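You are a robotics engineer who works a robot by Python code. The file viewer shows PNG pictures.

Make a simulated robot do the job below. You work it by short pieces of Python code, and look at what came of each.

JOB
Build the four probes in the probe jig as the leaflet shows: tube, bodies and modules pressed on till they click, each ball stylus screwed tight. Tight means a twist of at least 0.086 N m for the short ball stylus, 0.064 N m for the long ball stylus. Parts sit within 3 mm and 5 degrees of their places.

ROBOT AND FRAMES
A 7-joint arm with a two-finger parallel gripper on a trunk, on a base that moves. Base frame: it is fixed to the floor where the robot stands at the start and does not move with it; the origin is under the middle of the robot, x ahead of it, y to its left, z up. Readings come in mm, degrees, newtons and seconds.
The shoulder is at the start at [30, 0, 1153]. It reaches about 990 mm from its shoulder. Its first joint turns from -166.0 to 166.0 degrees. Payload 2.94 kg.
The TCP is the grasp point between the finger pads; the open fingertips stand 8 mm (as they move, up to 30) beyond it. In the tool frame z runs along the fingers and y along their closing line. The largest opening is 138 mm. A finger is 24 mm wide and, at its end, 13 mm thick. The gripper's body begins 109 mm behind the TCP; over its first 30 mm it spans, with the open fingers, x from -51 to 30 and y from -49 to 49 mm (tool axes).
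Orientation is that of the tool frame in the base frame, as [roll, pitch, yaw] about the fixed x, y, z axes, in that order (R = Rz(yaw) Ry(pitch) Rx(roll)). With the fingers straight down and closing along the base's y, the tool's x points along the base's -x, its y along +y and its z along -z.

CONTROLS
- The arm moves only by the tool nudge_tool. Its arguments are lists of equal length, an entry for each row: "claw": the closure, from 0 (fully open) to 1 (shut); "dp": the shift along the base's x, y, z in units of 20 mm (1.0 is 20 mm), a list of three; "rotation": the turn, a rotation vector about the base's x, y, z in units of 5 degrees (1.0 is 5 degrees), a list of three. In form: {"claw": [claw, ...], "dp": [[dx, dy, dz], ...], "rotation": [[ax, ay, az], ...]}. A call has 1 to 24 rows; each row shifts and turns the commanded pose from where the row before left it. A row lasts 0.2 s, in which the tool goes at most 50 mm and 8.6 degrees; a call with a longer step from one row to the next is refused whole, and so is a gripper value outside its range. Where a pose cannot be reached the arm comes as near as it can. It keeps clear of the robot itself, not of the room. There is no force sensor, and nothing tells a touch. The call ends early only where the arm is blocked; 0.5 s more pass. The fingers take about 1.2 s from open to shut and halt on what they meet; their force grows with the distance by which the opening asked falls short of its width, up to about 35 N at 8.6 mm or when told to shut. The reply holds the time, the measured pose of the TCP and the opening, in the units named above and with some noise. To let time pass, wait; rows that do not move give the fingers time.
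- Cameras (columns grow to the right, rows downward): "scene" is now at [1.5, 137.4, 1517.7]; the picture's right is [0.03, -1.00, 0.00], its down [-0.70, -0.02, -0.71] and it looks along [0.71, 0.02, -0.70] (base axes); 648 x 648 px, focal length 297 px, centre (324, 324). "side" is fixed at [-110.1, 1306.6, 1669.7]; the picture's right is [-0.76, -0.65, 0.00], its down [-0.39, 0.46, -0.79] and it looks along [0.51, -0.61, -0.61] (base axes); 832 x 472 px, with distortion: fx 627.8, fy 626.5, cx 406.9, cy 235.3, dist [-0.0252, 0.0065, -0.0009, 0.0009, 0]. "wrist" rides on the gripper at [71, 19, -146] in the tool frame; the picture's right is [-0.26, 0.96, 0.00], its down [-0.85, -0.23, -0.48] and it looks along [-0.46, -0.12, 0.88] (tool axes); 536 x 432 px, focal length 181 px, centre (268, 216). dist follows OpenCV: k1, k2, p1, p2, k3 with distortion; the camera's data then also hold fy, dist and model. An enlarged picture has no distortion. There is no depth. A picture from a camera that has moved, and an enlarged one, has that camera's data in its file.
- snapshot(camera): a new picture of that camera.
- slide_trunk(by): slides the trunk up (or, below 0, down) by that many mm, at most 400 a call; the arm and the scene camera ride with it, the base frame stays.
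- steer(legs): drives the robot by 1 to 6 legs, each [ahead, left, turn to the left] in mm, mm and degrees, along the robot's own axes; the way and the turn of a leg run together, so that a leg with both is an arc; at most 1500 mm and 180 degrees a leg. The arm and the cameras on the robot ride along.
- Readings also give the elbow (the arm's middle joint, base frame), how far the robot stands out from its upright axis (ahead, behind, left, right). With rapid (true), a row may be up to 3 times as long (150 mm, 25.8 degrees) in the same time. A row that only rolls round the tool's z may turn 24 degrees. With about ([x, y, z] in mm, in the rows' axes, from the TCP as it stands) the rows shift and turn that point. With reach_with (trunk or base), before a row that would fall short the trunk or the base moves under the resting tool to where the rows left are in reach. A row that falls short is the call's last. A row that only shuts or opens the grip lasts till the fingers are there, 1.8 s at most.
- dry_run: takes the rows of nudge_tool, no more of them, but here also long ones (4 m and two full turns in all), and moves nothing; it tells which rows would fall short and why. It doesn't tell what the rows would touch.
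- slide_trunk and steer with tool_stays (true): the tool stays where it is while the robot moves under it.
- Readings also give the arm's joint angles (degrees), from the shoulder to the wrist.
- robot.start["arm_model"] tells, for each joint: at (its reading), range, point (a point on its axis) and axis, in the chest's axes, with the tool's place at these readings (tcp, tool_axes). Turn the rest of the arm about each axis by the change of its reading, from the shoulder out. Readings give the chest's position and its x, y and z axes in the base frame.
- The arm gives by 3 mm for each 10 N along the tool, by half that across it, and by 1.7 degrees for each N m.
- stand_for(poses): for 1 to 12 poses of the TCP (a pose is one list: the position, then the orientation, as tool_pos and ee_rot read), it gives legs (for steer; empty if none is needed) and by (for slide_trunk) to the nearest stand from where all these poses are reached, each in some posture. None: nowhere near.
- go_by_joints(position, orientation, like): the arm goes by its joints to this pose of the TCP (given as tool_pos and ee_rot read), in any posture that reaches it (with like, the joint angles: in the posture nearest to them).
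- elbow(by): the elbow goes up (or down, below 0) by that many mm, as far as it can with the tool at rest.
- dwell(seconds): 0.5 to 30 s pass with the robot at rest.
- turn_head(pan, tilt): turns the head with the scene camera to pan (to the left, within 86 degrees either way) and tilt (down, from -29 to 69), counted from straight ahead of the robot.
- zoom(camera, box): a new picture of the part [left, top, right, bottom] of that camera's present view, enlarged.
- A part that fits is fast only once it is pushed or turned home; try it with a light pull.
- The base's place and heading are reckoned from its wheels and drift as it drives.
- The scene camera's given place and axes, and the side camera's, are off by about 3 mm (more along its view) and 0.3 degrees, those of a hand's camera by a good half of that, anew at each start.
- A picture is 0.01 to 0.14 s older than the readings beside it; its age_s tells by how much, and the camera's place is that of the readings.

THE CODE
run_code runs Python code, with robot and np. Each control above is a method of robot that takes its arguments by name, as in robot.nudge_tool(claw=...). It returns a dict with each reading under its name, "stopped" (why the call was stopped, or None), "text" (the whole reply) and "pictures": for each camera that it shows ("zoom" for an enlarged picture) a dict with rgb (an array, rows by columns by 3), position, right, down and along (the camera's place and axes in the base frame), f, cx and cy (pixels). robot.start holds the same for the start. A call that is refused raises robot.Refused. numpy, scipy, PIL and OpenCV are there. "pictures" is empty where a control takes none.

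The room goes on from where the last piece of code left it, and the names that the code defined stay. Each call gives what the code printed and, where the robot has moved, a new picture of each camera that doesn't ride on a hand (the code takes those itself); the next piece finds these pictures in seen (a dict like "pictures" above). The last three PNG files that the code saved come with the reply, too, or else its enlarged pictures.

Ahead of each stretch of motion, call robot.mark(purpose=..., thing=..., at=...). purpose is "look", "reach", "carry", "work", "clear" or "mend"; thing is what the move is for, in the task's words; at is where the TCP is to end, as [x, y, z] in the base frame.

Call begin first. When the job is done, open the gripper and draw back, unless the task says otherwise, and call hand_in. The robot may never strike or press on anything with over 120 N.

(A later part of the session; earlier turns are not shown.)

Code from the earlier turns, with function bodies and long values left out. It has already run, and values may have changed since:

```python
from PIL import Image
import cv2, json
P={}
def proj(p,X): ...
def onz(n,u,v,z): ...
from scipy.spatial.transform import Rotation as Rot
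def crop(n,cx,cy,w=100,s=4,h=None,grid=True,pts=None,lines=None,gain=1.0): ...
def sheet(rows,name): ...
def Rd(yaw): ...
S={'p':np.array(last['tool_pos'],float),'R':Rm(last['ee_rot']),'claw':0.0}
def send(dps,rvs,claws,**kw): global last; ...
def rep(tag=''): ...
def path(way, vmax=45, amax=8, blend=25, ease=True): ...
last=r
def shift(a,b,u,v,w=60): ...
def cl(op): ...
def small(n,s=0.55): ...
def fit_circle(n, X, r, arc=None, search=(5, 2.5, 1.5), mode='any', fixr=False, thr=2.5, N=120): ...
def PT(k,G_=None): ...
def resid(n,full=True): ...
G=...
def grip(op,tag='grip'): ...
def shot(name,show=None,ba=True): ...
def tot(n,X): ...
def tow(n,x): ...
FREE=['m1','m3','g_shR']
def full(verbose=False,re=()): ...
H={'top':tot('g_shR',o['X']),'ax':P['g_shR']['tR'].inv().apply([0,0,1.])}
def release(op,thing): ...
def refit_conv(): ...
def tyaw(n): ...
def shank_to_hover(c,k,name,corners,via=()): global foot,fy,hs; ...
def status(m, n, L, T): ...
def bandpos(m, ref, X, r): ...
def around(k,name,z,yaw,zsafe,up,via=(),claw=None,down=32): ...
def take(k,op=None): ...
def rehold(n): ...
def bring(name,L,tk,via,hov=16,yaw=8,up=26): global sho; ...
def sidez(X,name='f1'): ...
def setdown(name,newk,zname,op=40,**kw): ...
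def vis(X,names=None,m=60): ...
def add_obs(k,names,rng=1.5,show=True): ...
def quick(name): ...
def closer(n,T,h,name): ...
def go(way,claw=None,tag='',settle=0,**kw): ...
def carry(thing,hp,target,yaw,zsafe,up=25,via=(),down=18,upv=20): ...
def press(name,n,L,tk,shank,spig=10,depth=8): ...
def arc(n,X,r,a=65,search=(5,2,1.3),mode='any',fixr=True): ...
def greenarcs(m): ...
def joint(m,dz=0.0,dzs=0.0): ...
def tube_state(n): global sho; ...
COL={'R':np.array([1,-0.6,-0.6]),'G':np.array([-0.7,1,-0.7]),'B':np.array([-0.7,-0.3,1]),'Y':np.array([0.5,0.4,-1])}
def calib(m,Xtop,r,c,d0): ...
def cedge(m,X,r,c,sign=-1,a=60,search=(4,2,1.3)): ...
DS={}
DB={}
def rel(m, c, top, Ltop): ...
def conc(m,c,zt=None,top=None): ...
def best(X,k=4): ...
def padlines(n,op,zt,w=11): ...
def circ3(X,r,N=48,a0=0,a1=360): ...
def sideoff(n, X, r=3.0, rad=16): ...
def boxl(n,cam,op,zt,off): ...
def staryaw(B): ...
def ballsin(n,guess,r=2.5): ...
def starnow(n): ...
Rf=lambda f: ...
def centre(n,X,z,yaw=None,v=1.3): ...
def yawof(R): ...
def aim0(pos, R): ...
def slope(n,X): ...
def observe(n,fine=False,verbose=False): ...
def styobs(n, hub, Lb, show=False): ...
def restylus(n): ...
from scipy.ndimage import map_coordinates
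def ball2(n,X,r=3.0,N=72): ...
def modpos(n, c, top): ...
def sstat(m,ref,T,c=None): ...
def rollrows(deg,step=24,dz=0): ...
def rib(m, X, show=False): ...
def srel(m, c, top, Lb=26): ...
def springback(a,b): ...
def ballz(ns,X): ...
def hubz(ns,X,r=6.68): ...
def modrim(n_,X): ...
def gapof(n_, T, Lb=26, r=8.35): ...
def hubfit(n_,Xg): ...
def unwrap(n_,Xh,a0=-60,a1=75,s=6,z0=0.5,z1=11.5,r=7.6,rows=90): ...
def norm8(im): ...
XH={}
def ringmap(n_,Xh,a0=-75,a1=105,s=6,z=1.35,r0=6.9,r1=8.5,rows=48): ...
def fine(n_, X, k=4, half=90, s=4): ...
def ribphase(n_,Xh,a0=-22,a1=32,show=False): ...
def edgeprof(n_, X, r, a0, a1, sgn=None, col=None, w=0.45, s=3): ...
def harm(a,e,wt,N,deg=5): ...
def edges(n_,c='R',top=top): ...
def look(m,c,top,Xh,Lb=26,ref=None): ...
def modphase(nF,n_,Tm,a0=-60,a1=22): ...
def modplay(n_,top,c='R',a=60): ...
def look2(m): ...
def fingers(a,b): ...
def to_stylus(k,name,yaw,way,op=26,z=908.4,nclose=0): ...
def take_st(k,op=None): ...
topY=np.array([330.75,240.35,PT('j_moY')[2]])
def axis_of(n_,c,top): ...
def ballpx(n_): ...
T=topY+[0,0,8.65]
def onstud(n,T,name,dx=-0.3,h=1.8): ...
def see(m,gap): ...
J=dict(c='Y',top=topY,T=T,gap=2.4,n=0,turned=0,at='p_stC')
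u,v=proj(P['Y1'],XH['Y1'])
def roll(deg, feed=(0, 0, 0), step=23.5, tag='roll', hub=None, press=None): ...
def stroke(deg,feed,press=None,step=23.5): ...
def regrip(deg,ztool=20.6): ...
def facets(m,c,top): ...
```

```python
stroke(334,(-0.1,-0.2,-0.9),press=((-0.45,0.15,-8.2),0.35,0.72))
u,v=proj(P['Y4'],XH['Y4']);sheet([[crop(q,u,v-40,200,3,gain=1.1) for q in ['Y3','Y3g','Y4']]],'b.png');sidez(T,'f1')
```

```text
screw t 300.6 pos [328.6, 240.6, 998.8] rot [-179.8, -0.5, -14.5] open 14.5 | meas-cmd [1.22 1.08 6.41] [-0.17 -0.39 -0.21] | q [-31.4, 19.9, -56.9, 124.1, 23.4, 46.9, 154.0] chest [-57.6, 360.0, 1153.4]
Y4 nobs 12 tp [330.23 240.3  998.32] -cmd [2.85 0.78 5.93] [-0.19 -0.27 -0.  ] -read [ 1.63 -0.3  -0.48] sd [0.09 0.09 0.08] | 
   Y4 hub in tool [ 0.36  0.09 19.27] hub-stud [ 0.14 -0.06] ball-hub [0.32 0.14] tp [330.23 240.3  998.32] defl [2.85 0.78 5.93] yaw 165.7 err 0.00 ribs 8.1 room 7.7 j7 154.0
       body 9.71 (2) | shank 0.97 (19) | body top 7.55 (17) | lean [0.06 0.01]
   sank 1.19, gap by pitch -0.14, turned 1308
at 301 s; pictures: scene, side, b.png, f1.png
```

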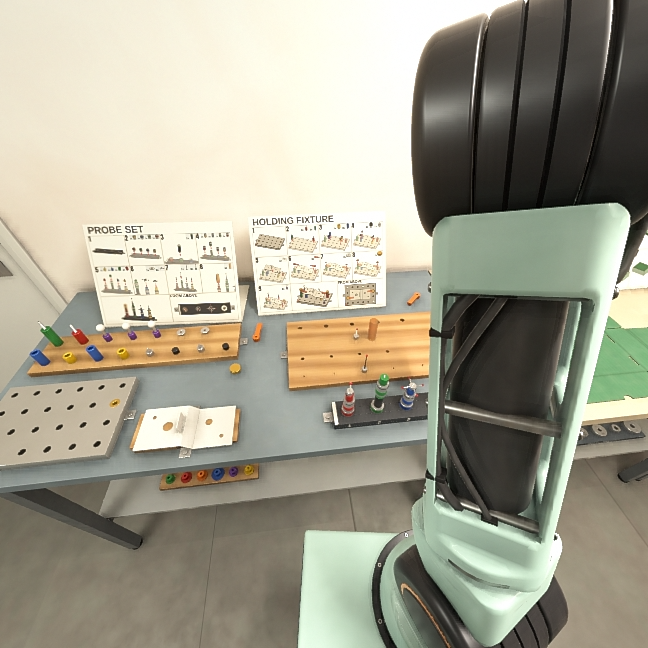

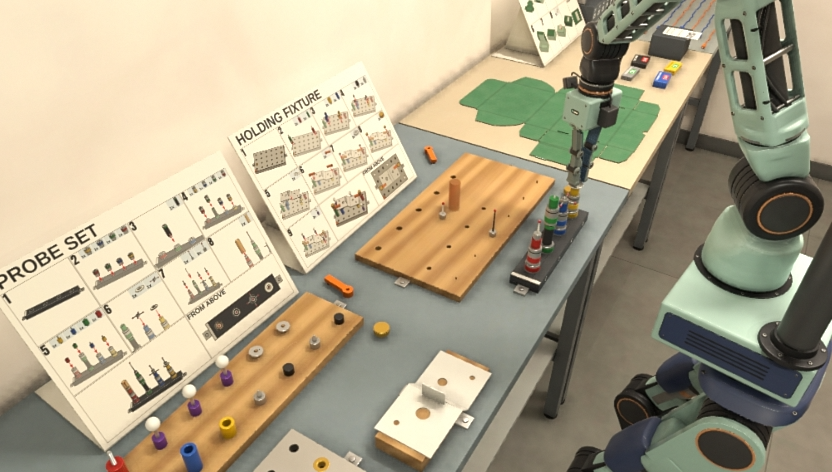

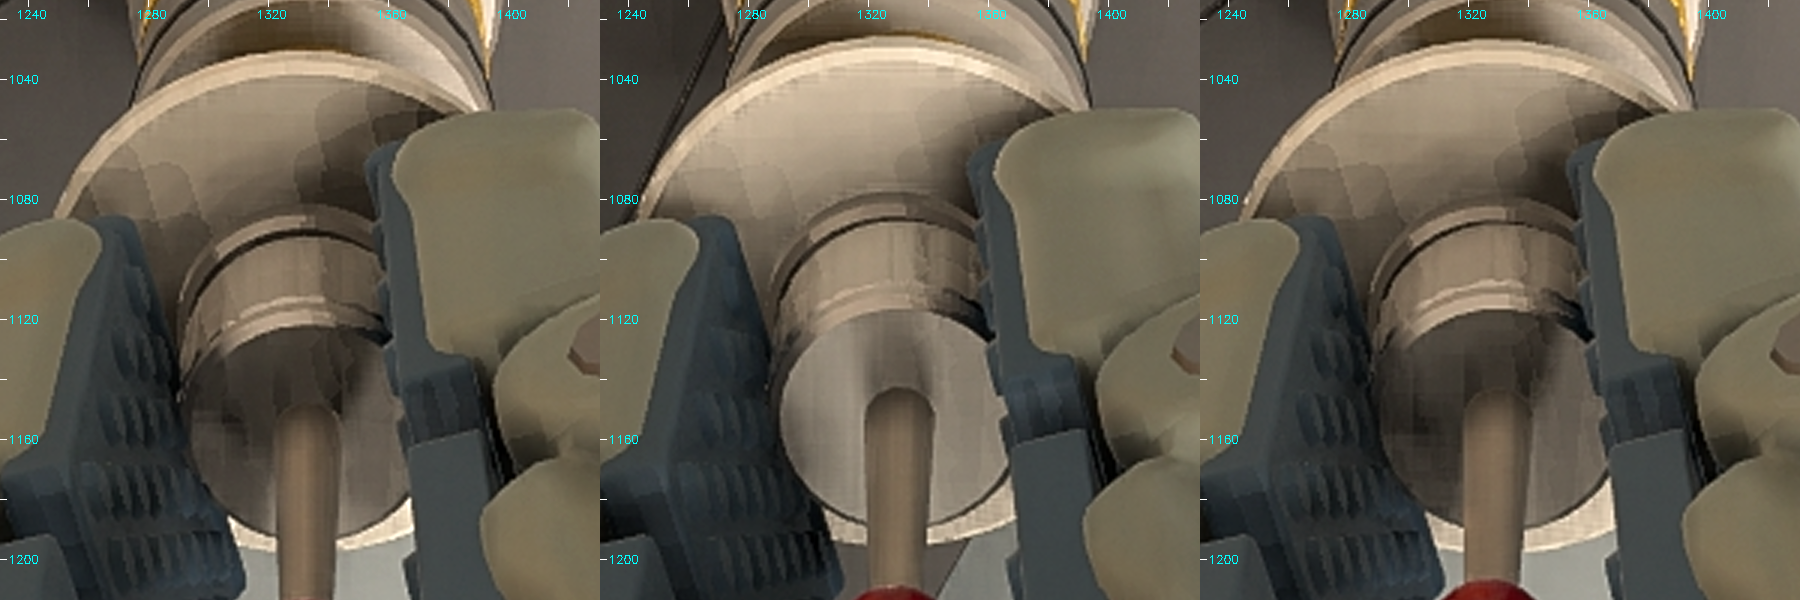

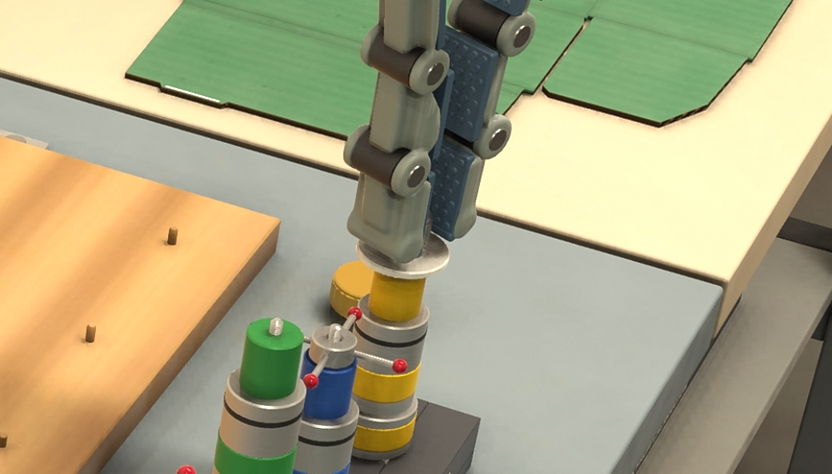

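```python
def discph(m):
    X=fit_circle(m,J['T']-[0,0,2.5],15.35,arc=(-55,30),search=(3,1.5,1.2),fixr=True,N=240,thr=2)['X']
    ph,am=harm(*edgeprof(m,X,15.35,-55,30,w=0.3),32);return '%s disc %.2f (%.0f) %s'%(m,ph,am*1000,(X-J['T'])[:2].round(2))
for q in ['p_stC','Y1','Y2','Y3','Y3g','Y4']: print(discph(q))
def ease(v): go([(S['p']+v,None,4.2)],tag='ease')
ease([0.45,-0.15,8.0])
J['defl']=[P[q]['tp']-P[q]['cp'] for q in ['Y3b','Y3g']]
regrip(190);print(discph(J['at']))
stroke(190,(-0.1,-0.1,-0.8),press=((-0.45,0.15,-8.6),0.0,0.4));print(discph(J['at']))
u,v=proj(P['Y4'],XH['Y4']);sheet([[crop(q,u,v-40,200,3,gain=1.1) for q in ['Y4','Y4g','Y5']]],'b.png')
```

```text
p_stC disc 11.04 (14) [0.18 0.43]
Y1 disc 8.03 (9) [0.08 0.03]
Y2 disc 4.99 (15) [0.54 0.42]
Y3 disc 3.77 (15) [-0.22 -0.16]
Y3g disc 5.50 (5) [0.68 0.43]
Y4 disc 4.54 (20) [0.77 0.23]
ease t 301.4 pos [328.2, 240.7, 999.2] rot [-179.8, 0.0, -14.1] open 14.5 | meas-cmd [ 0.37  1.33 -1.19] [-0.05  0.09  0.19] | q [-31.5, 19.7, -57.0, 124.0, 23.1, 47.4, 154.1] chest [-56.6, 359.7, 1151.7]
open t 301.9 pos [329.5, 239.9, 1000.2] rot [-179.8, 0.1, -14.1] open 22.4 | meas-cmd [ 1.67  0.53 -0.19] [-0.02  0.19  0.19] | q [-31.6, 19.7, -57.1, 123.8, 22.9, 47.6, 154.2] chest [-56.7, 359.7, 1151.9]
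Y4o nobs 13 tp [ 330.    240.31 1000.06] -cmd [ 2.17  0.95 -0.32] [-0.01  0.17  0.09] -read [ 0.5   0.41 -0.14] sd [0.08 0.09 0.08] | 
   Y4o hub in tool [ 0.61  0.17 21.01] hub-stud [-0.01 -0.12] ball-hub [ 0.18 -0.02] tp [ 330.    240.31 1000.06] defl [ 2.17  0.95 -0.32] yaw 165.8 err 0.09 ribs 7.1 room 8.7 j7 154.2
       body 8.48 (2) | shank 0.36 (16) | body top 7.32 (20) | lean [ 0.04 -0.02]
back t 304.4 pos [329.1, 240.3, 1000.2] rot [179.5, 0.3, 176.2] open 22.4 | meas-cmd [ 1.04  1.12 -1.06] [ 0.24 -0.2   0.49] | q [0.5, 12.2, -19.9, 124.1, 6.6, 44.4, -21.0] chest [-56.9, 359.7, 1151.9]
Y4b nobs 13 tp [ 329.34  240.7  1000.06] -cmd [ 1.28  1.51 -1.2 ] [ 0.19 -0.18  0.49] -read [ 0.24  0.4  -0.14] sd [0.06 0.09 0.1 ] | 
   Y4b hub in tool [-1.26 -0.78 21.01] hub-stud [ 0.11 -0.21] ball-hub [ 0.18 -0.05] tp [ 329.34  240.7  1000.06] defl [ 1.28  1.51 -1.2 ] yaw -3.8 err 0.49 ribs 5.4 room 5.8 j7 -21.0
       body 7.21 (10) | shank 2.26 (6) | body top 6.43 (28) | lean [-0.05 -0.03]
centre t 304.9 pos [330.4, 239.6, 999.4] rot [179.6, 0.1, 176.0] open 22.4 | meas-cmd [ 1.33  1.27 -1.51] [0.15 0.01 0.29] | q [0.4, 12.5, -20.0, 123.8, 6.6, 44.6, -20.8] chest [-56.6, 359.7, 1151.9]
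grip t 305.7 pos [330.3, 239.6, 999.4] rot [179.6, 0.1, 175.9] open 14.6 | meas-cmd [ 1.23  1.27 -1.51] [0.15 0.01 0.19] | q [0.4, 12.5, -20.0, 123.8, 6.6, 44.6, -20.8] chest [-56.7, 359.7, 1151.9]
Y4g nobs 14 tp [330.58 239.84 999.73] -cmd [ 1.51  1.51 -1.18] [0.17 0.02 0.24] -read [0.28 0.24 0.33] sd [0.06 0.08 0.1 ] | 
   Y4g hub in tool [-0.32  0.1  20.68] hub-stud [ 0.4  -0.13] ball-hub [-0.09 -0.05] tp [330.58 239.84 999.73] defl [ 1.51  1.51 -1.18] yaw -4.1 err 0.24 ribs 7.2 room 3.7 j7 -20.8
       body 8.27 (9) | shank 7.39 (5) | body top 6.90 (20) | lean [-0.06  0.  ]
Y4g disc 2.30 (7) [-0.19  0.42]
refused: row 2 steps farther than a row can; nothing moved
screw t 308.2 pos [331.5, 239.5, 1000.2] rot [-179.9, -0.3, -13.9] open 14.6 | meas-cmd [2.98 1.12 8.69] [-0.22 -0.18  0.39] | q [-33.8, 21.5, -60.2, 123.8, 25.7, 47.8, 151.4] chest [-57.7, 360.4, 1153.9]
Y5 nobs 13 tp [331.23 239.09 999.26] -cmd [2.7  0.72 7.75] [-0.27 -0.29  0.37] -read [-0.27 -0.41 -0.94] sd [0.08 0.09 0.08] | 
   Y5 hub in tool [-0.02  0.14 20.21] hub-stud [ 0.77 -1.24] ball-hub [ 0.41 -0.23] tp [331.23 239.09 999.26] defl [2.7  0.72 7.75] yaw 166.1 err 0.37 ribs 0.9 room 0.2 j7 151.4
       body 5.61 (6) | shank 0.24 (17) | body top 3.65 (30) | lean [ 0.19 -0.1 ]
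   sank 0.47, gap by pitch -0.51, turned 1498
Y5 disc 11.12 (50) [ 0.4  -0.25]
at 308 s; pictures: scene, side, b.png
```

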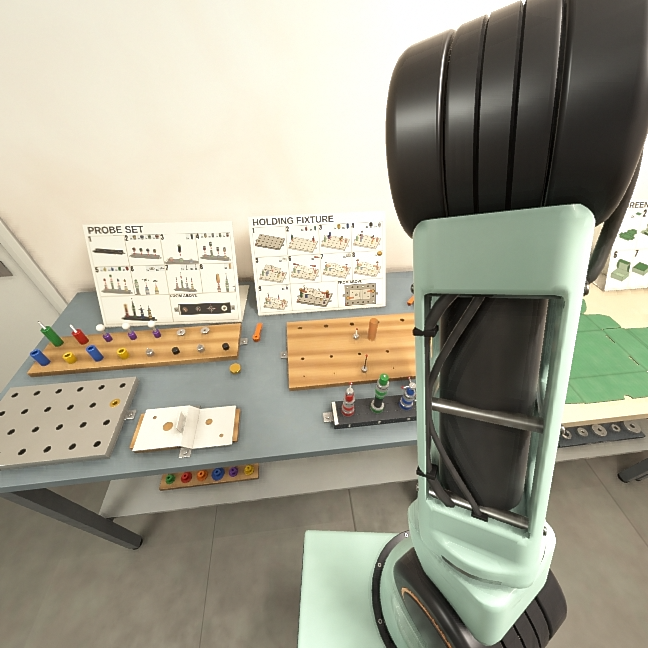

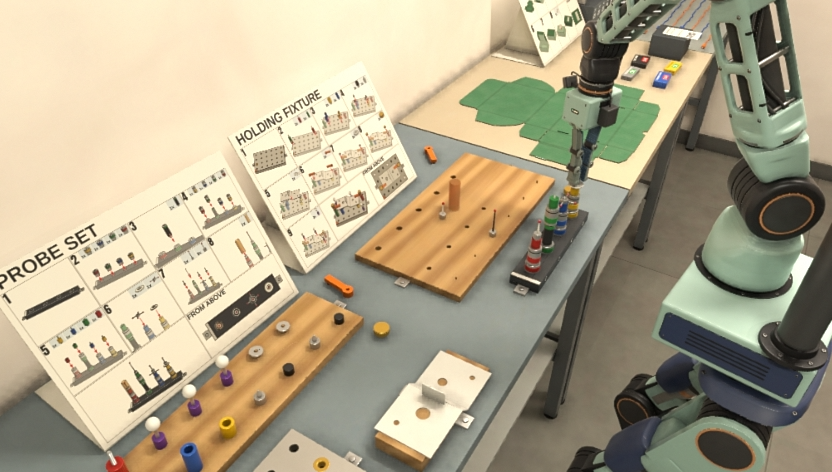

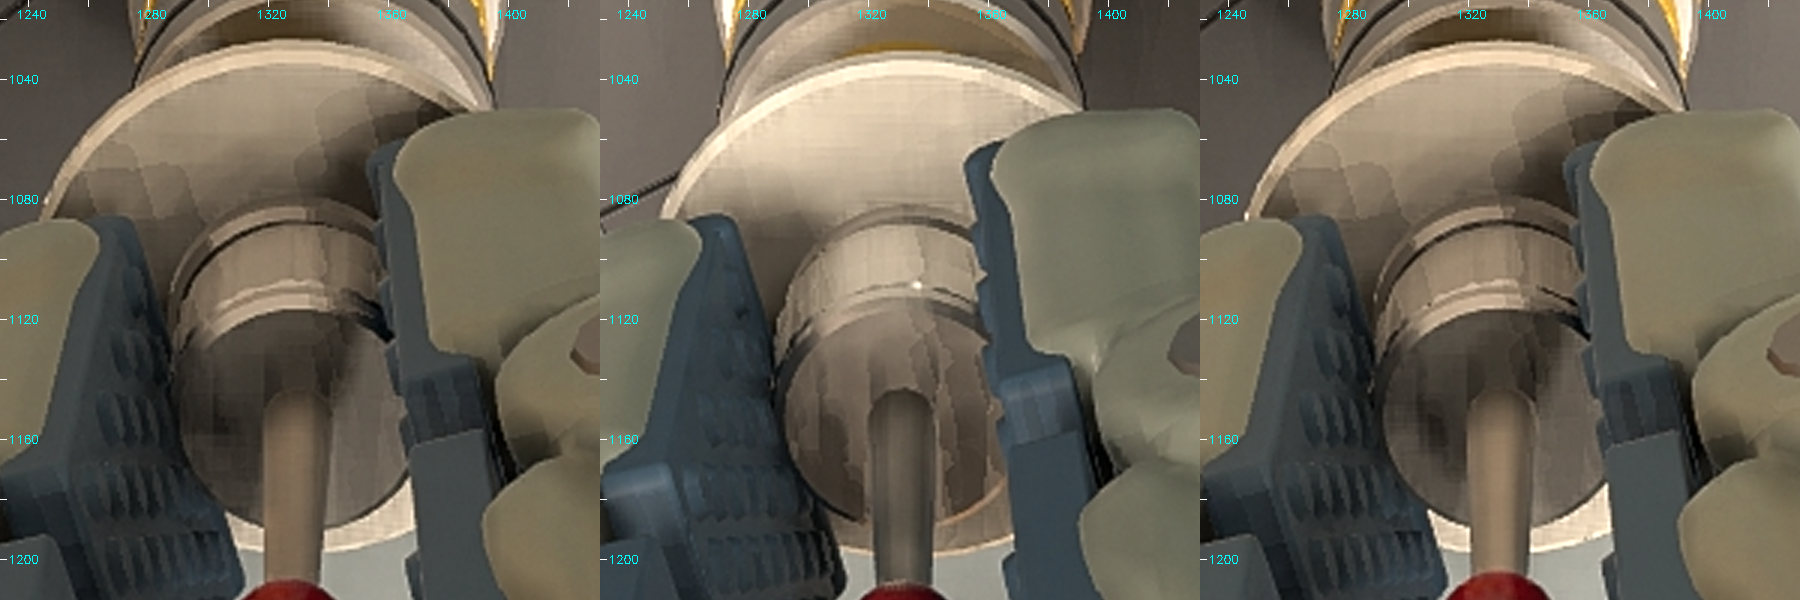

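```python
def pullcheck(name,m0,lift=1.8,base=-1.9,dxy=(0,0)):
    d=(P[m0]['tp']-P[m0]['cp'])[2];P['sp']=sidez(J['top']-[0,0,30])
    robot.mark(purpose='work',thing='light pull on the '+name,at=(P[m0]['tp']+[0,0,lift]).round(1).tolist())
    e=np.r_[dxy,0];go([(S['p']+e+[0,0,d-base-1.0],None,3.2),(S['p']+e+[0,0,d-base+lift],None,1.0)],tag='pull')
    m='u_'+H['k'];shot(m);dz=P[m]['tp'][2]-P[m0]['tp'][2];print('hand rose %.2f'%dz,P[m]['tp'],P[m]['tp']-P[m]['cp'])
    axis_of(m0,J['c'],J['top']);axis_of(m,J['c'],J['top']);axis_of(m,J['c'],J['top']+[0,0,dz])
    sidez(J['top']-[0,0,30]);X=np.r_[J['top'][:2],893]+[-12,7,0];u,v=proj(P['f1'],X)+np.array([-3,5]);print('shank moved in the side picture by',shift('sp','f1',int(u),int(v),14))
    sheet([[crop('sp',u,v-60,220,3,pts=[(u,v)]),crop('f1',u,v-60,220,3)]],'b.png');return dz
dz=pullcheck('yellow probe','Y5',dxy=(0.0,0.7))
```

```text
pull t 310.2 pos [330.3, 240.8, 1000.6] rot [-179.9, -0.1, -13.8] open 14.6 | meas-cmd [ 1.78  1.72 -2.36] [-0.17  0.02  0.49] | q [-34.8, 20.9, -60.8, 124.1, 25.0, 47.9, 152.1] chest [-55.7, 359.6, 1152.1]
u_stC nobs 13 tp [ 330.64  240.55 1000.33] -cmd [ 2.12  1.47 -2.63] [-0.33 -0.07  0.48] -read [ 0.34 -0.25 -0.27] sd [0.08 0.09 0.08] | 
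hand rose 1.07 [ 330.64  240.55 1000.33] [ 2.12  1.47 -2.63]
Y5 body top [ 0.61 -0.83] 0.89 band [ 0.37 -0.54] 1.0 shank [ 0.18 -0.44] 1.0
u_stC body top [-0.14  0.52] 0.89 band [-0.17  0.2 ] 1.0 shank [-0.17 -0.06] 1.0
u_stC body top [0.14 0.37] 0.89 band [0.07 0.07] 1.0 shank [ 0.04 -0.17] 1.0
shank moved in the side picture by [ 0.53 -1.01]
at 310 s; pictures: scene, side, f1.png, b.png
```

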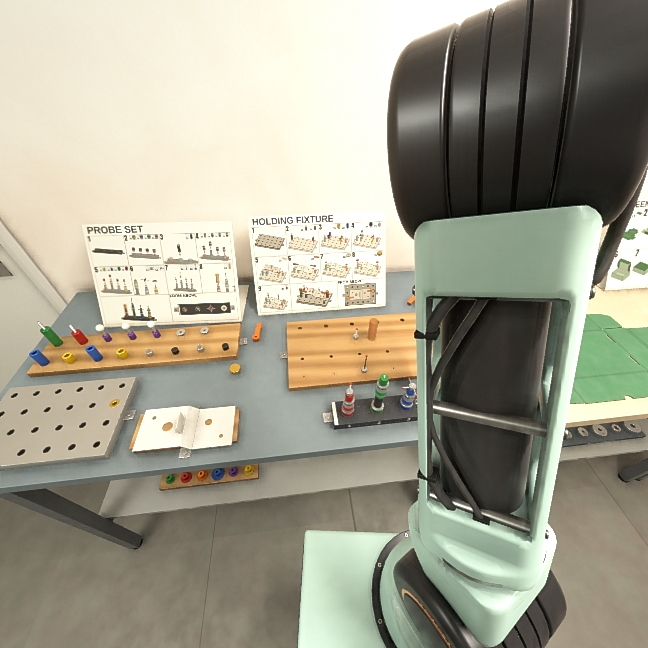

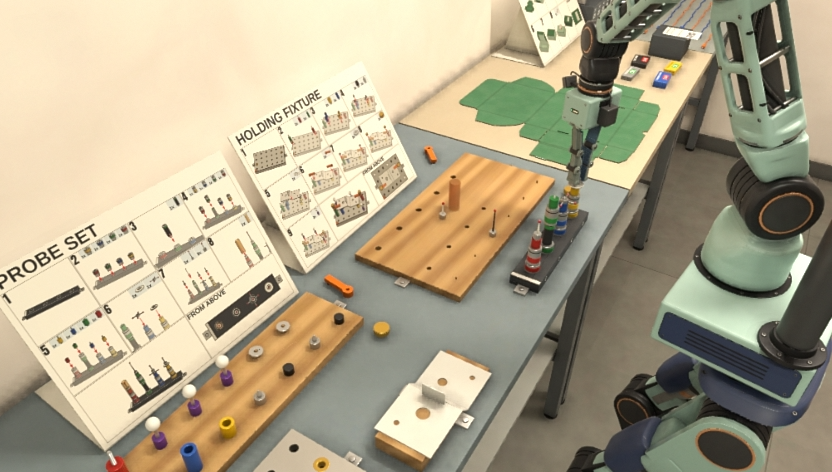

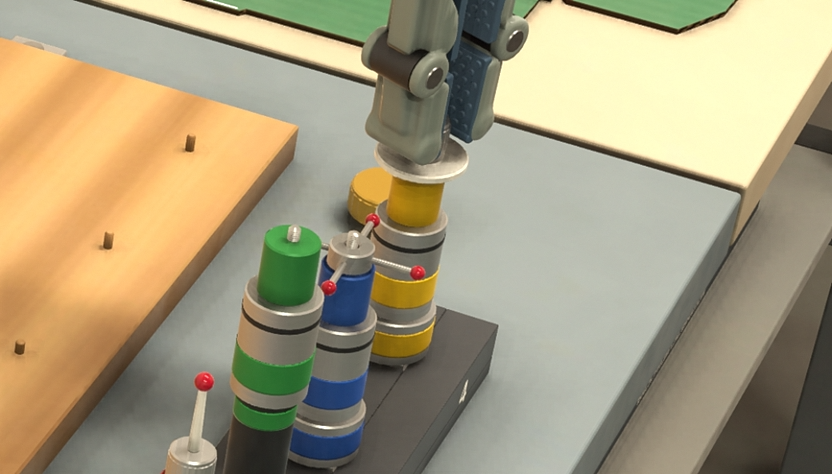

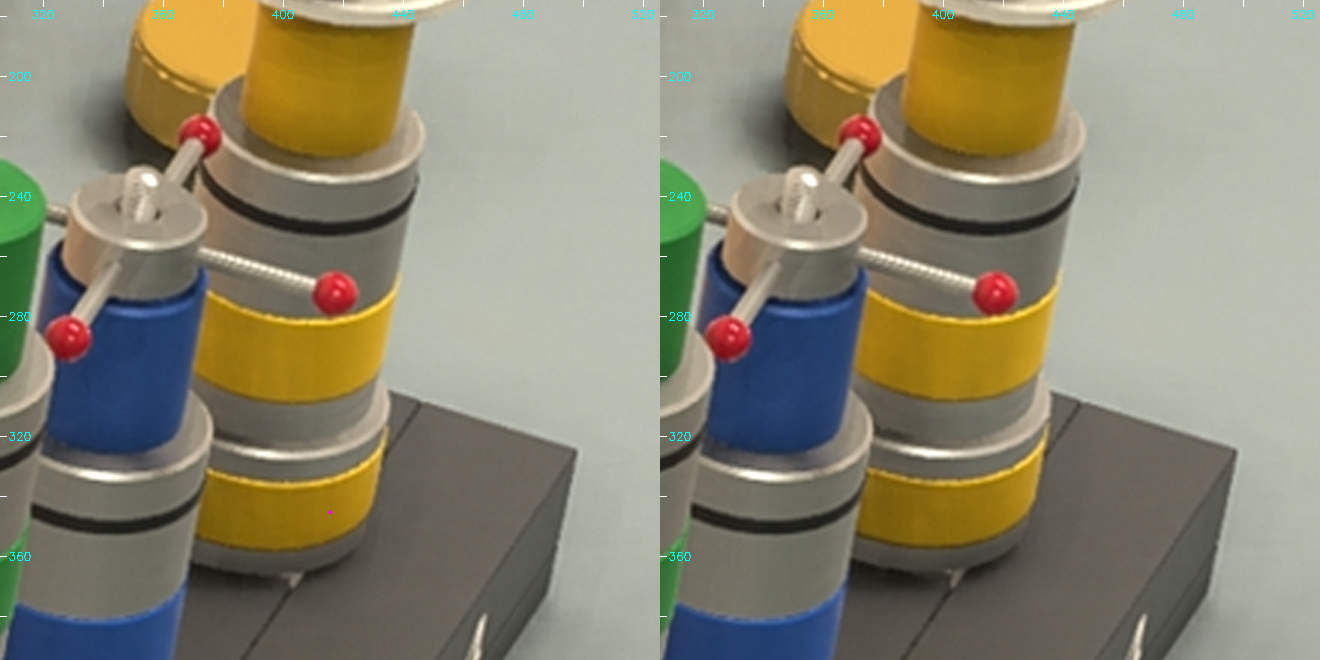

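```python
print([shift('sp','f1',u_,v_,14).round(2) for u_,v_ in [(415,345),(410,305),(420,248),(412,222)]])
robot.mark(purpose='work',thing='set the yellow probe back in its pocket',at=P['Y5']['tp'].round(1).tolist())
go([(S['p']+[-0.2,-0.2,-2.4],None,1.3)],tag='down')
release(26,'short ball stylus')
m=see('Y6',0);print(discph(m))
FREE[:]=['o_stC','h_stC','Y4b','Y6']
p0=S['p'].copy()
n=to_stylus('stB','short ball stylus',-66,[(p0+[0,0,14],0.04,14),(p0+[0,0,46],0.2,26),(p0+[45,18,50],0.34,40),((480,390,1010),0.68,45),((530,416,985),0.8,40)])
sidez(PT('stB')-[0,0,15],'f1')
```

```text
[array([ 0.53, -1.01]), array([ 0.65, -0.94]), array([-0.71,  0.07]), array([-0.78, -0.01])]
down t 310.8 pos [330.0, 239.5, 999.6] rot [-179.8, -0.1, -13.9] open 14.6 | meas-cmd [ 1.68  0.62 -0.96] [-0.07 -0.01  0.39] | q [-34.3, 21.2, -60.5, 124.0, 25.3, 47.9, 151.8] chest [-55.9, 359.7, 1152.2]
release t 311.7 pos [330.3, 239.5, 999.7] rot [-179.8, -0.1, -13.9] open 26.0 | meas-cmd [ 1.98  0.62 -0.86] [-0.07 -0.01  0.39] | q [-34.3, 21.2, -60.5, 124.1, 25.3, 47.8, 151.7] chest [-55.9, 359.8, 1152.1]
Y6 nobs 13 tp [330.53 240.09 998.9 ] -cmd [ 2.21  1.21 -1.66] [-0.21 -0.05  0.41] -read [ 0.23  0.59 -0.8 ] sd [0.08 0.09 0.08] | 
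   Y6 hub in tool [-0.11  0.07 19.85] hub-stud [-0.07 -0.14] ball-hub [0.11 0.03] tp [330.53 240.09 998.9 ] defl [ 2.21  1.21 -1.66] yaw 166.1 err 0.41 ribs 1.9 room 14.2 j7 151.7
       body 8.92 (2) | shank 10.38 (9) | body top 3.83 (12) | lean [ 0.04 -0.04]
Y6 disc 8.00 (47) [-0.12 -0.07]
reach t 316.1 pos [543.8, 416.3, 909.9] rot [-180.0, -0.1, 113.8] open 26.0 | meas-cmd [ 2.13  1.31 -0.08] [0.19 0.05 0.11] | q [-19.0, 47.7, -20.0, 83.6, 18.6, 52.1, 59.5] chest [-55.9, 359.7, 1152.2]
o_stB nobs 12 tp [544.21 416.75 908.89] -cmd [ 2.54  1.76 -1.09] [0.05 0.14 0.1 ] -read [ 0.41  0.45 -1.01] sd [0.04 0.04 0.07] | stL(1.7,-2.0)
o_stB nobs 12 tp [544.3  416.69 908.85] -cmd [ 2.63  1.7  -1.12] [0.05 0.16 0.08] -read [ 0.5   0.39 -1.05] sd [0.08 0.09 0.09] | bF(0.5,0.2) bB(-0.6,0.1) jF(-0.3,-0.2) jB(1.0,1.0) sF(0.0,0.3) sB(-0.3,0.1) stB(-0.2,0.1) stL(1.3,-1.8) ho_moG(0.1,0.1) ho_moB(-0.0,0.3) ho_boR(0.0,-0.1) ho_boY(0.1,-0.1)
ball in tool [-0.05 -1.72 -4.86] hub [-0.06 -1.64 21.16] want [-0.1   0.17  0.  ]
at 316 s; pictures: scene, side, a.png, f1.png
```

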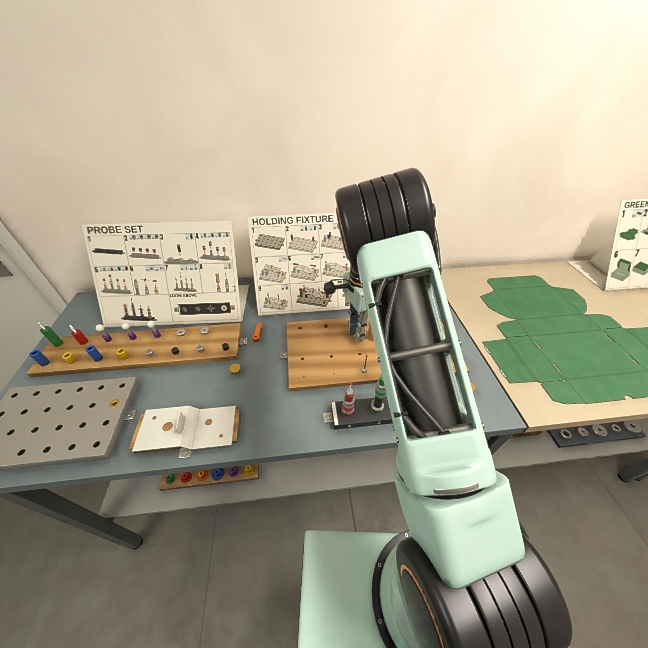

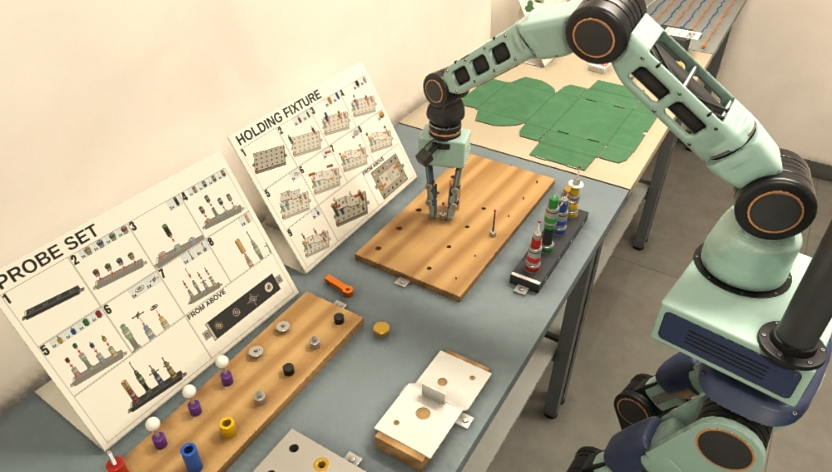

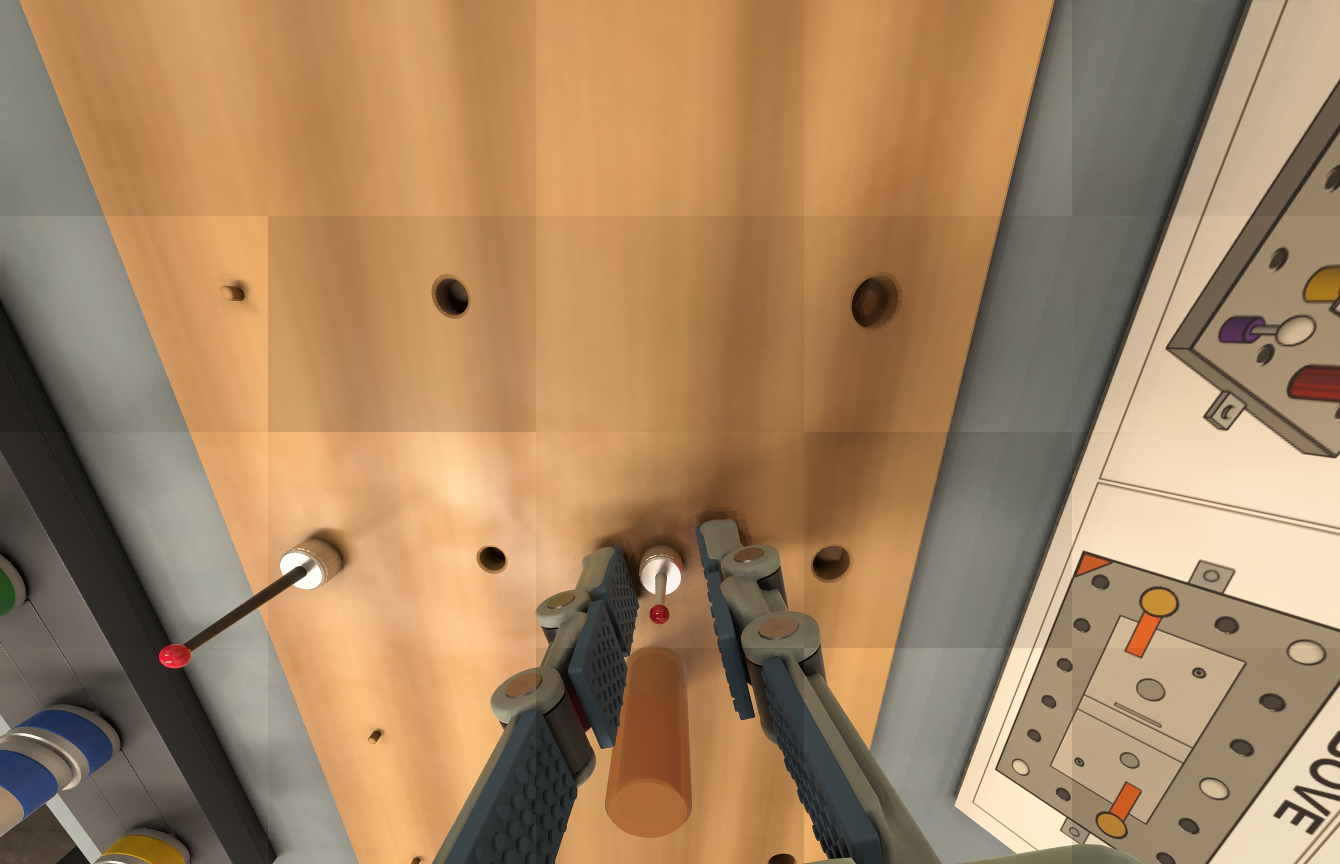

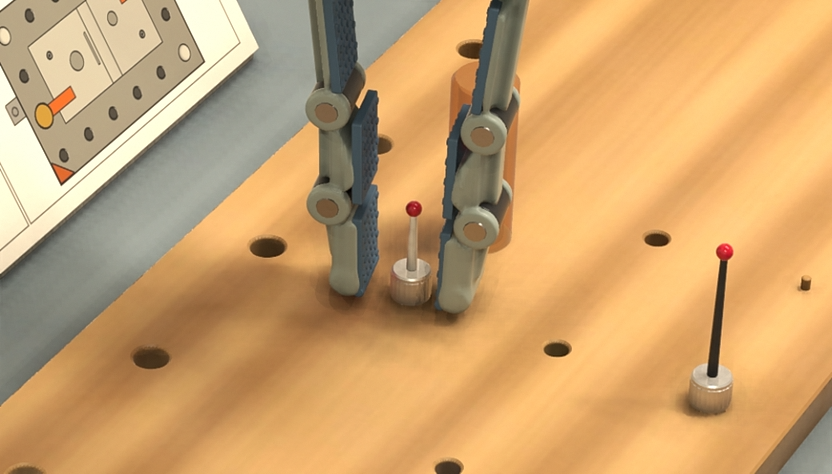

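```python
FREE[:]=['Y4b','Y6','o_stB']
centre('o_stB',PT('stB'),908.5,v=1.0)
take_st('stB')
def carry2(thing,hp,target,yaw0,yaw1,way,down=16,amax=14):
    R=Rd(yaw1);a=aim0(np.array(target)-R.apply(hp),R);robot.mark(purpose='carry',thing=thing,at=(np.array(target)-R.apply(hp)).round(1).tolist())
    R1=S['R'];turn=Rot.from_rotvec([0,0,yaw1-yaw0],degrees=True);rest=(a[1]*(turn*R1).inv()).as_rotvec()
    Rf=lambda f:Rot.from_rotvec(f*rest)*Rot.from_rotvec([0,0,f*(yaw1-yaw0)],degrees=True)*R1
    w=[(S['p']+[0,0,14],None,7)]+[(np.array(p,float),Rf(f),v) for p,f,v in way]+[(a[0]+[0,0,down],a[1],26),(a[0]+[0,0,3],a[1],8),(a[0],a[1],1.5)]
    dps,rvs=path(w,amax=amax);print(len(dps),'rows, most',max(np.linalg.norm(d) for d in dps).round(1),max(np.linalg.norm(d) for d in rvs).round(1))
    send(dps,rvs,[S['claw']]*len(dps),**(dict(rapid=True) if amax>8.5 else {}));rep('carry')
sho=H['top']-H['ax']*12
topB=PT('j_moB').copy();T=topB+[0,0,8.65]
carry2('short ball stylus',sho,T+[0,0,8.5],yawof(P['g_stB']['tR']),140,[((538,420,965),0.08,26),((515,412,1000),0.25,32),((460,370,1022),0.55,36),((390,322,1030),0.85,32)])
n='h_stB';shot(n);FREE.append(n);full(re=[n]);resid(n)
xy=axis_of(n,'B',topB);axis_of('h_stA','B',topB)
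print('hub bottom off',tow(n,sho)-T,'ball px',ballpx(n))
Image.fromarray(small(n,0.5)).save('a.png');u,v=proj(P[n],tow(n,sho));sheet([[crop(n,u,v,300,3.3)]],'b.png');sidez(T,'f1')
```

```text
centre t 316.8 pos [540.4, 414.6, 908.6] rot [179.7, 0.3, 113.9] open 26.0 | meas-cmd [ 0.46  0.33 -1.02] [-0.1  -0.24  0.21] | q [-19.0, 47.1, -20.0, 85.0, 18.7, 50.9, 59.2] chest [-56.1, 359.7, 1152.2]
grip t 317.6 pos [540.5, 414.9, 908.5] rot [179.7, 0.3, 113.9] open 14.0 | meas-cmd [ 0.56  0.63 -1.12] [-0.1  -0.24  0.21] | q [-19.1, 47.1, -20.0, 85.0, 18.7, 50.9, 59.2] chest [-55.9, 359.7, 1152.2]
g_stB nobs 11 tp [541.85 415.53 908.62] -cmd [ 1.91  1.26 -1.  ] [ 0.03 -0.2   0.07] -read [1.35 0.63 0.12] sd [0.05 0.04 0.07] | stL(1.2,-1.6)
moved [-1.78 -0.02  0.  ] [-0.84 -0.44  0.  ]
in tool [ 0.76 -0.75 20.84] [-0.08  0.08 -5.15]
23 rows, most 25.3 13.6
carry t 322.5 pos [319.4, 307.7, 1009.7] rot [-180.0, -0.2, -40.4] open 14.0 | meas-cmd [ 1.74 -0.48 -0.26] [-0.3  -0.21  0.  ] | q [23.7, 7.6, 16.5, 128.1, -3.0, 44.6, -145.0] chest [-55.8, 359.7, 1152.2]
h_stB nobs 12 tp [ 320.35  308.91 1008.64] -cmd [ 2.69  0.73 -1.32] [-0.19 -0.09 -0.01] -read [ 0.95  1.21 -1.06] sd [0.08 0.11 0.13] | 
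h_stB nobs 12 tp [ 320.33  308.89 1008.65] -cmd [ 2.68  0.71 -1.31] [-0.19 -0.09 -0.01] -read [ 0.93  1.19 -1.05] sd [0.11 0.13 0.14] | bF(0.1,0.0) bLf(-0.1,0.1) jF(-0.6,-0.5) jB(-0.9,2.4) jR(0.7,0.6) sF(0.1,0.1) sB(0.1,-0.3) stL(-0.0,-0.1) ho_moR(0.0,-0.2) ho_moG(-0.2,-0.0) ho_moB(0.0,0.1) ho_boY(0.1,0.2)
h_stB body top [ 0.15 -0.11] 0.91 band [ 0.1  -0.05] 0.9 shank [0.04 0.03] 1.0
h_stA body top [0.12 0.13] 1.0 band [0.14 0.17] 1.0 shank [0.14 0.18] 1.0
hub bottom off [ 0.58 -0.5   8.79] ball px [ 0.05 -0.09]
at 323 s; pictures: scene, side, a.png, b.png, f1.png
```

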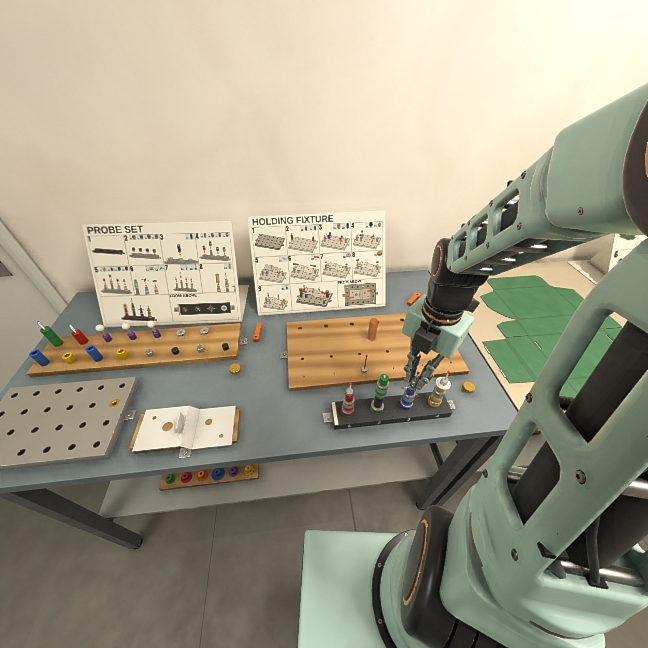

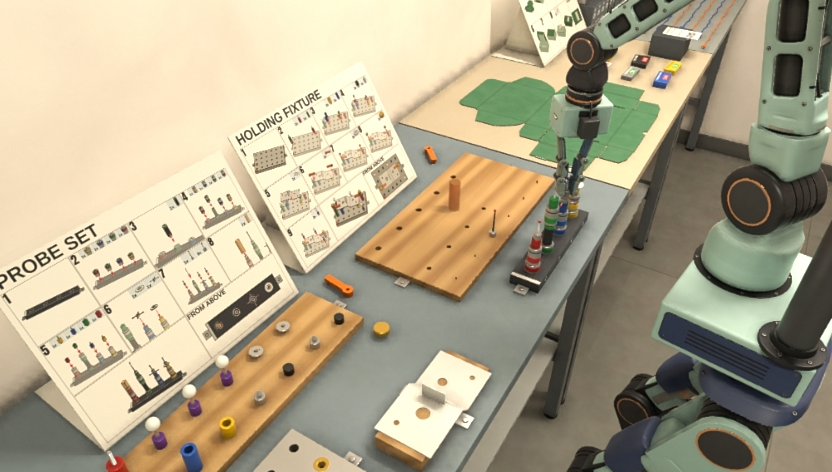

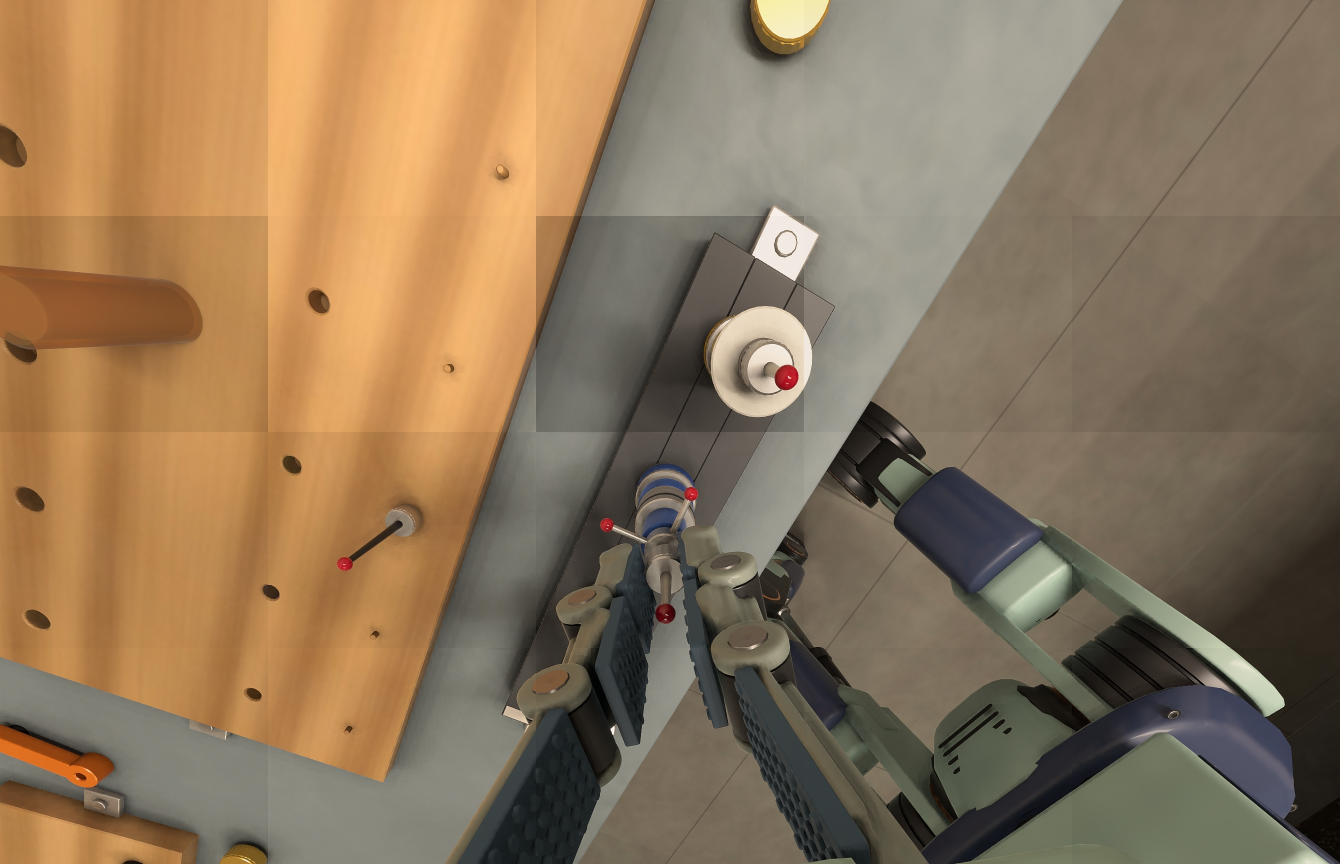

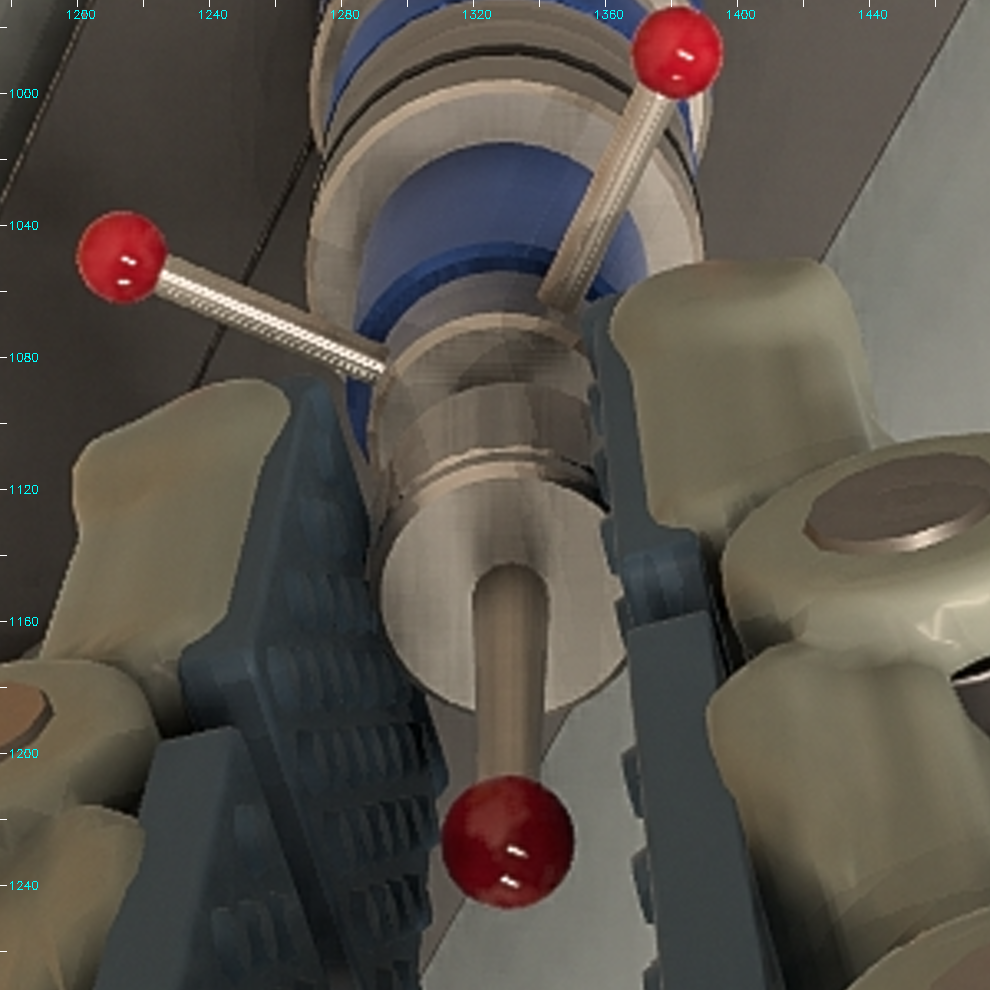

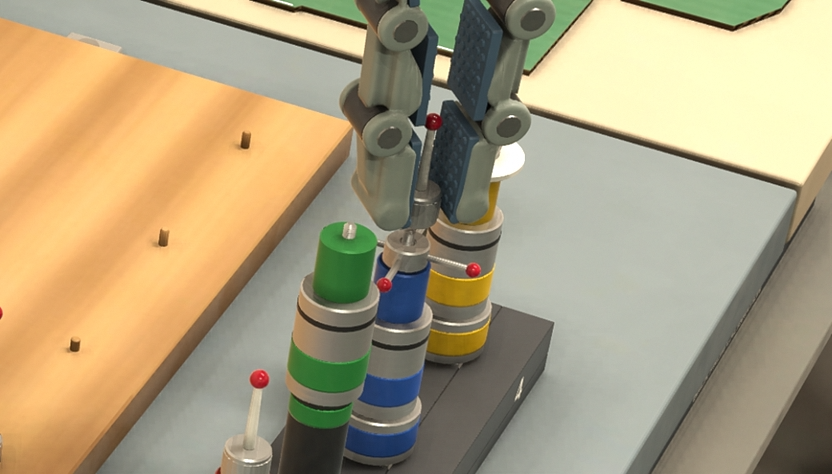

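```python
def hubfit(n_,Xg):
    best=None
    for s_ in [(2.0,1.5,1.2),(4,2,1.2),(7,3,1.2)]:
        ob=fit_circle(n_,Xg,6.68,search=s_,fixr=True,N=160)
        if ob and (best is None or ob['frac']>best['frac']+0.03): best=ob
    return best['X']
h=hubfit(n,tow(n,H['ball']+[0,0,26]));print(tot(n,h),tot('g_stB',hubfit('g_stB',tow('g_stB',H['ball']+[0,0,26]))))
H['top']=tot(n,h);sho=H['top']-H['ax']*12
def starang(n_,guess=None,show=True):
    # finds the star's balls that are in view; returns the arms' yaw against the jig
    p=P[n_];C=np.r_[topB[:2],topB[2]+4.65];im=p['rgb'].astype(float);ch=(im[...,0]-im[...,1])/(im[...,0]+im[...,1]+20)
    a=np.arange(0,360,1.0);Q=C+23.05*np.c_[np.cos(np.radians(a)),np.sin(np.radians(a)),0*a];uv=proj(p,Q)
    s=map_coordinates(cv2.GaussianBlur((ch>0.4).astype(np.float32),(0,0),5),[uv[:,1],uv[:,0]],order=1);B=[]
    while s.max()>0.8:
        i=s.argmax();o=ball2(n_,Q[i],2.4);s[(np.arange(-25,26)+i)%360]=0
        if o['frac']>0.8 and abs(o['r']-2.35)<0.2: B.append(onz(n_,*o['uv'],C[2]))
    B=np.array(B)
    if len(B)==0: print('no balls');return None
    ys=[(np.degrees(np.arctan2(*(b-C)[1::-1]))-G['jyaw']+45)%90-45 for b in B]
    if len(B)>=2:
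        d=B[1]-B[0];L=np.linalg.norm(d);y=(np.degrees(np.arctan2(d[1],d[0]))-(45 if L<40 else 0)-G['jyaw']+45)%90-45
    else: y=ys[0]
    if show: print(n_,'star against the jig %.2f'%y,np.round(ys,1),'radii',np.round(np.linalg.norm((B-C)[:,:2],axis=1),2))
    return y
starang(n);starang('h_stA')
topB[:2]+=[0.12,0.05];T=topB+[0,0,8.65];print('off',tow(n,sho)-T)
m=onstud(n,T,'short ball stylus',dx=-0.1);axis_of(m,'B',topB);starang(m);sidez(T,'f1')
u,v=proj(P[m],tow(m,sho));sheet([[crop(m,u,v,300,3.3)]],'b.png')
```

```text
[-0.12  0.13 20.84] [-0.06 -0.18 20.84]
h_stB star against the jig 2.16 [2.2 1.7] radii [23.16 22.98]
h_stA star against the jig 2.12 [2.1 2.2 1.6 2.7] radii [23.26 22.78 22.96 23.06]
off [-0.78 -0.65  8.78]
on stud t 323.8 pos [319.3, 309.7, 1002.6] rot [179.9, -0.2, -40.4] open 14.0 | meas-cmd [ 0.94  0.88 -0.38] [-0.4  -0.18  0.  ] | q [23.5, 8.3, 16.5, 128.5, -3.4, 43.6, -144.5] chest [-56.0, 359.7, 1152.2]
p_stB nobs 11 tp [ 320.17  309.64 1002.55] -cmd [ 1.81  0.81 -0.43] [-0.24 -0.09  0.01] -read [ 0.87 -0.06 -0.05] sd [0.1  0.11 0.13] | 
p_stB off [-0.96  0.08  2.68] push 2.9 N side [-0.86  0.11] rot err [-0.24 -0.09  0.01] yaw 139.61 ball px [ 0.01 -0.1 ] axis [-0.   -0.05]
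p_stB body top [-0.63 -0.11] 0.9 band [-0.57 -0.12] 0.94 shank [-0.58 -0.12] 1.0
p_stB star against the jig 2.64 [0.2 2.7] radii [23.01 22.03]
at 324 s; pictures: scene, side, f1.png, b.png
```

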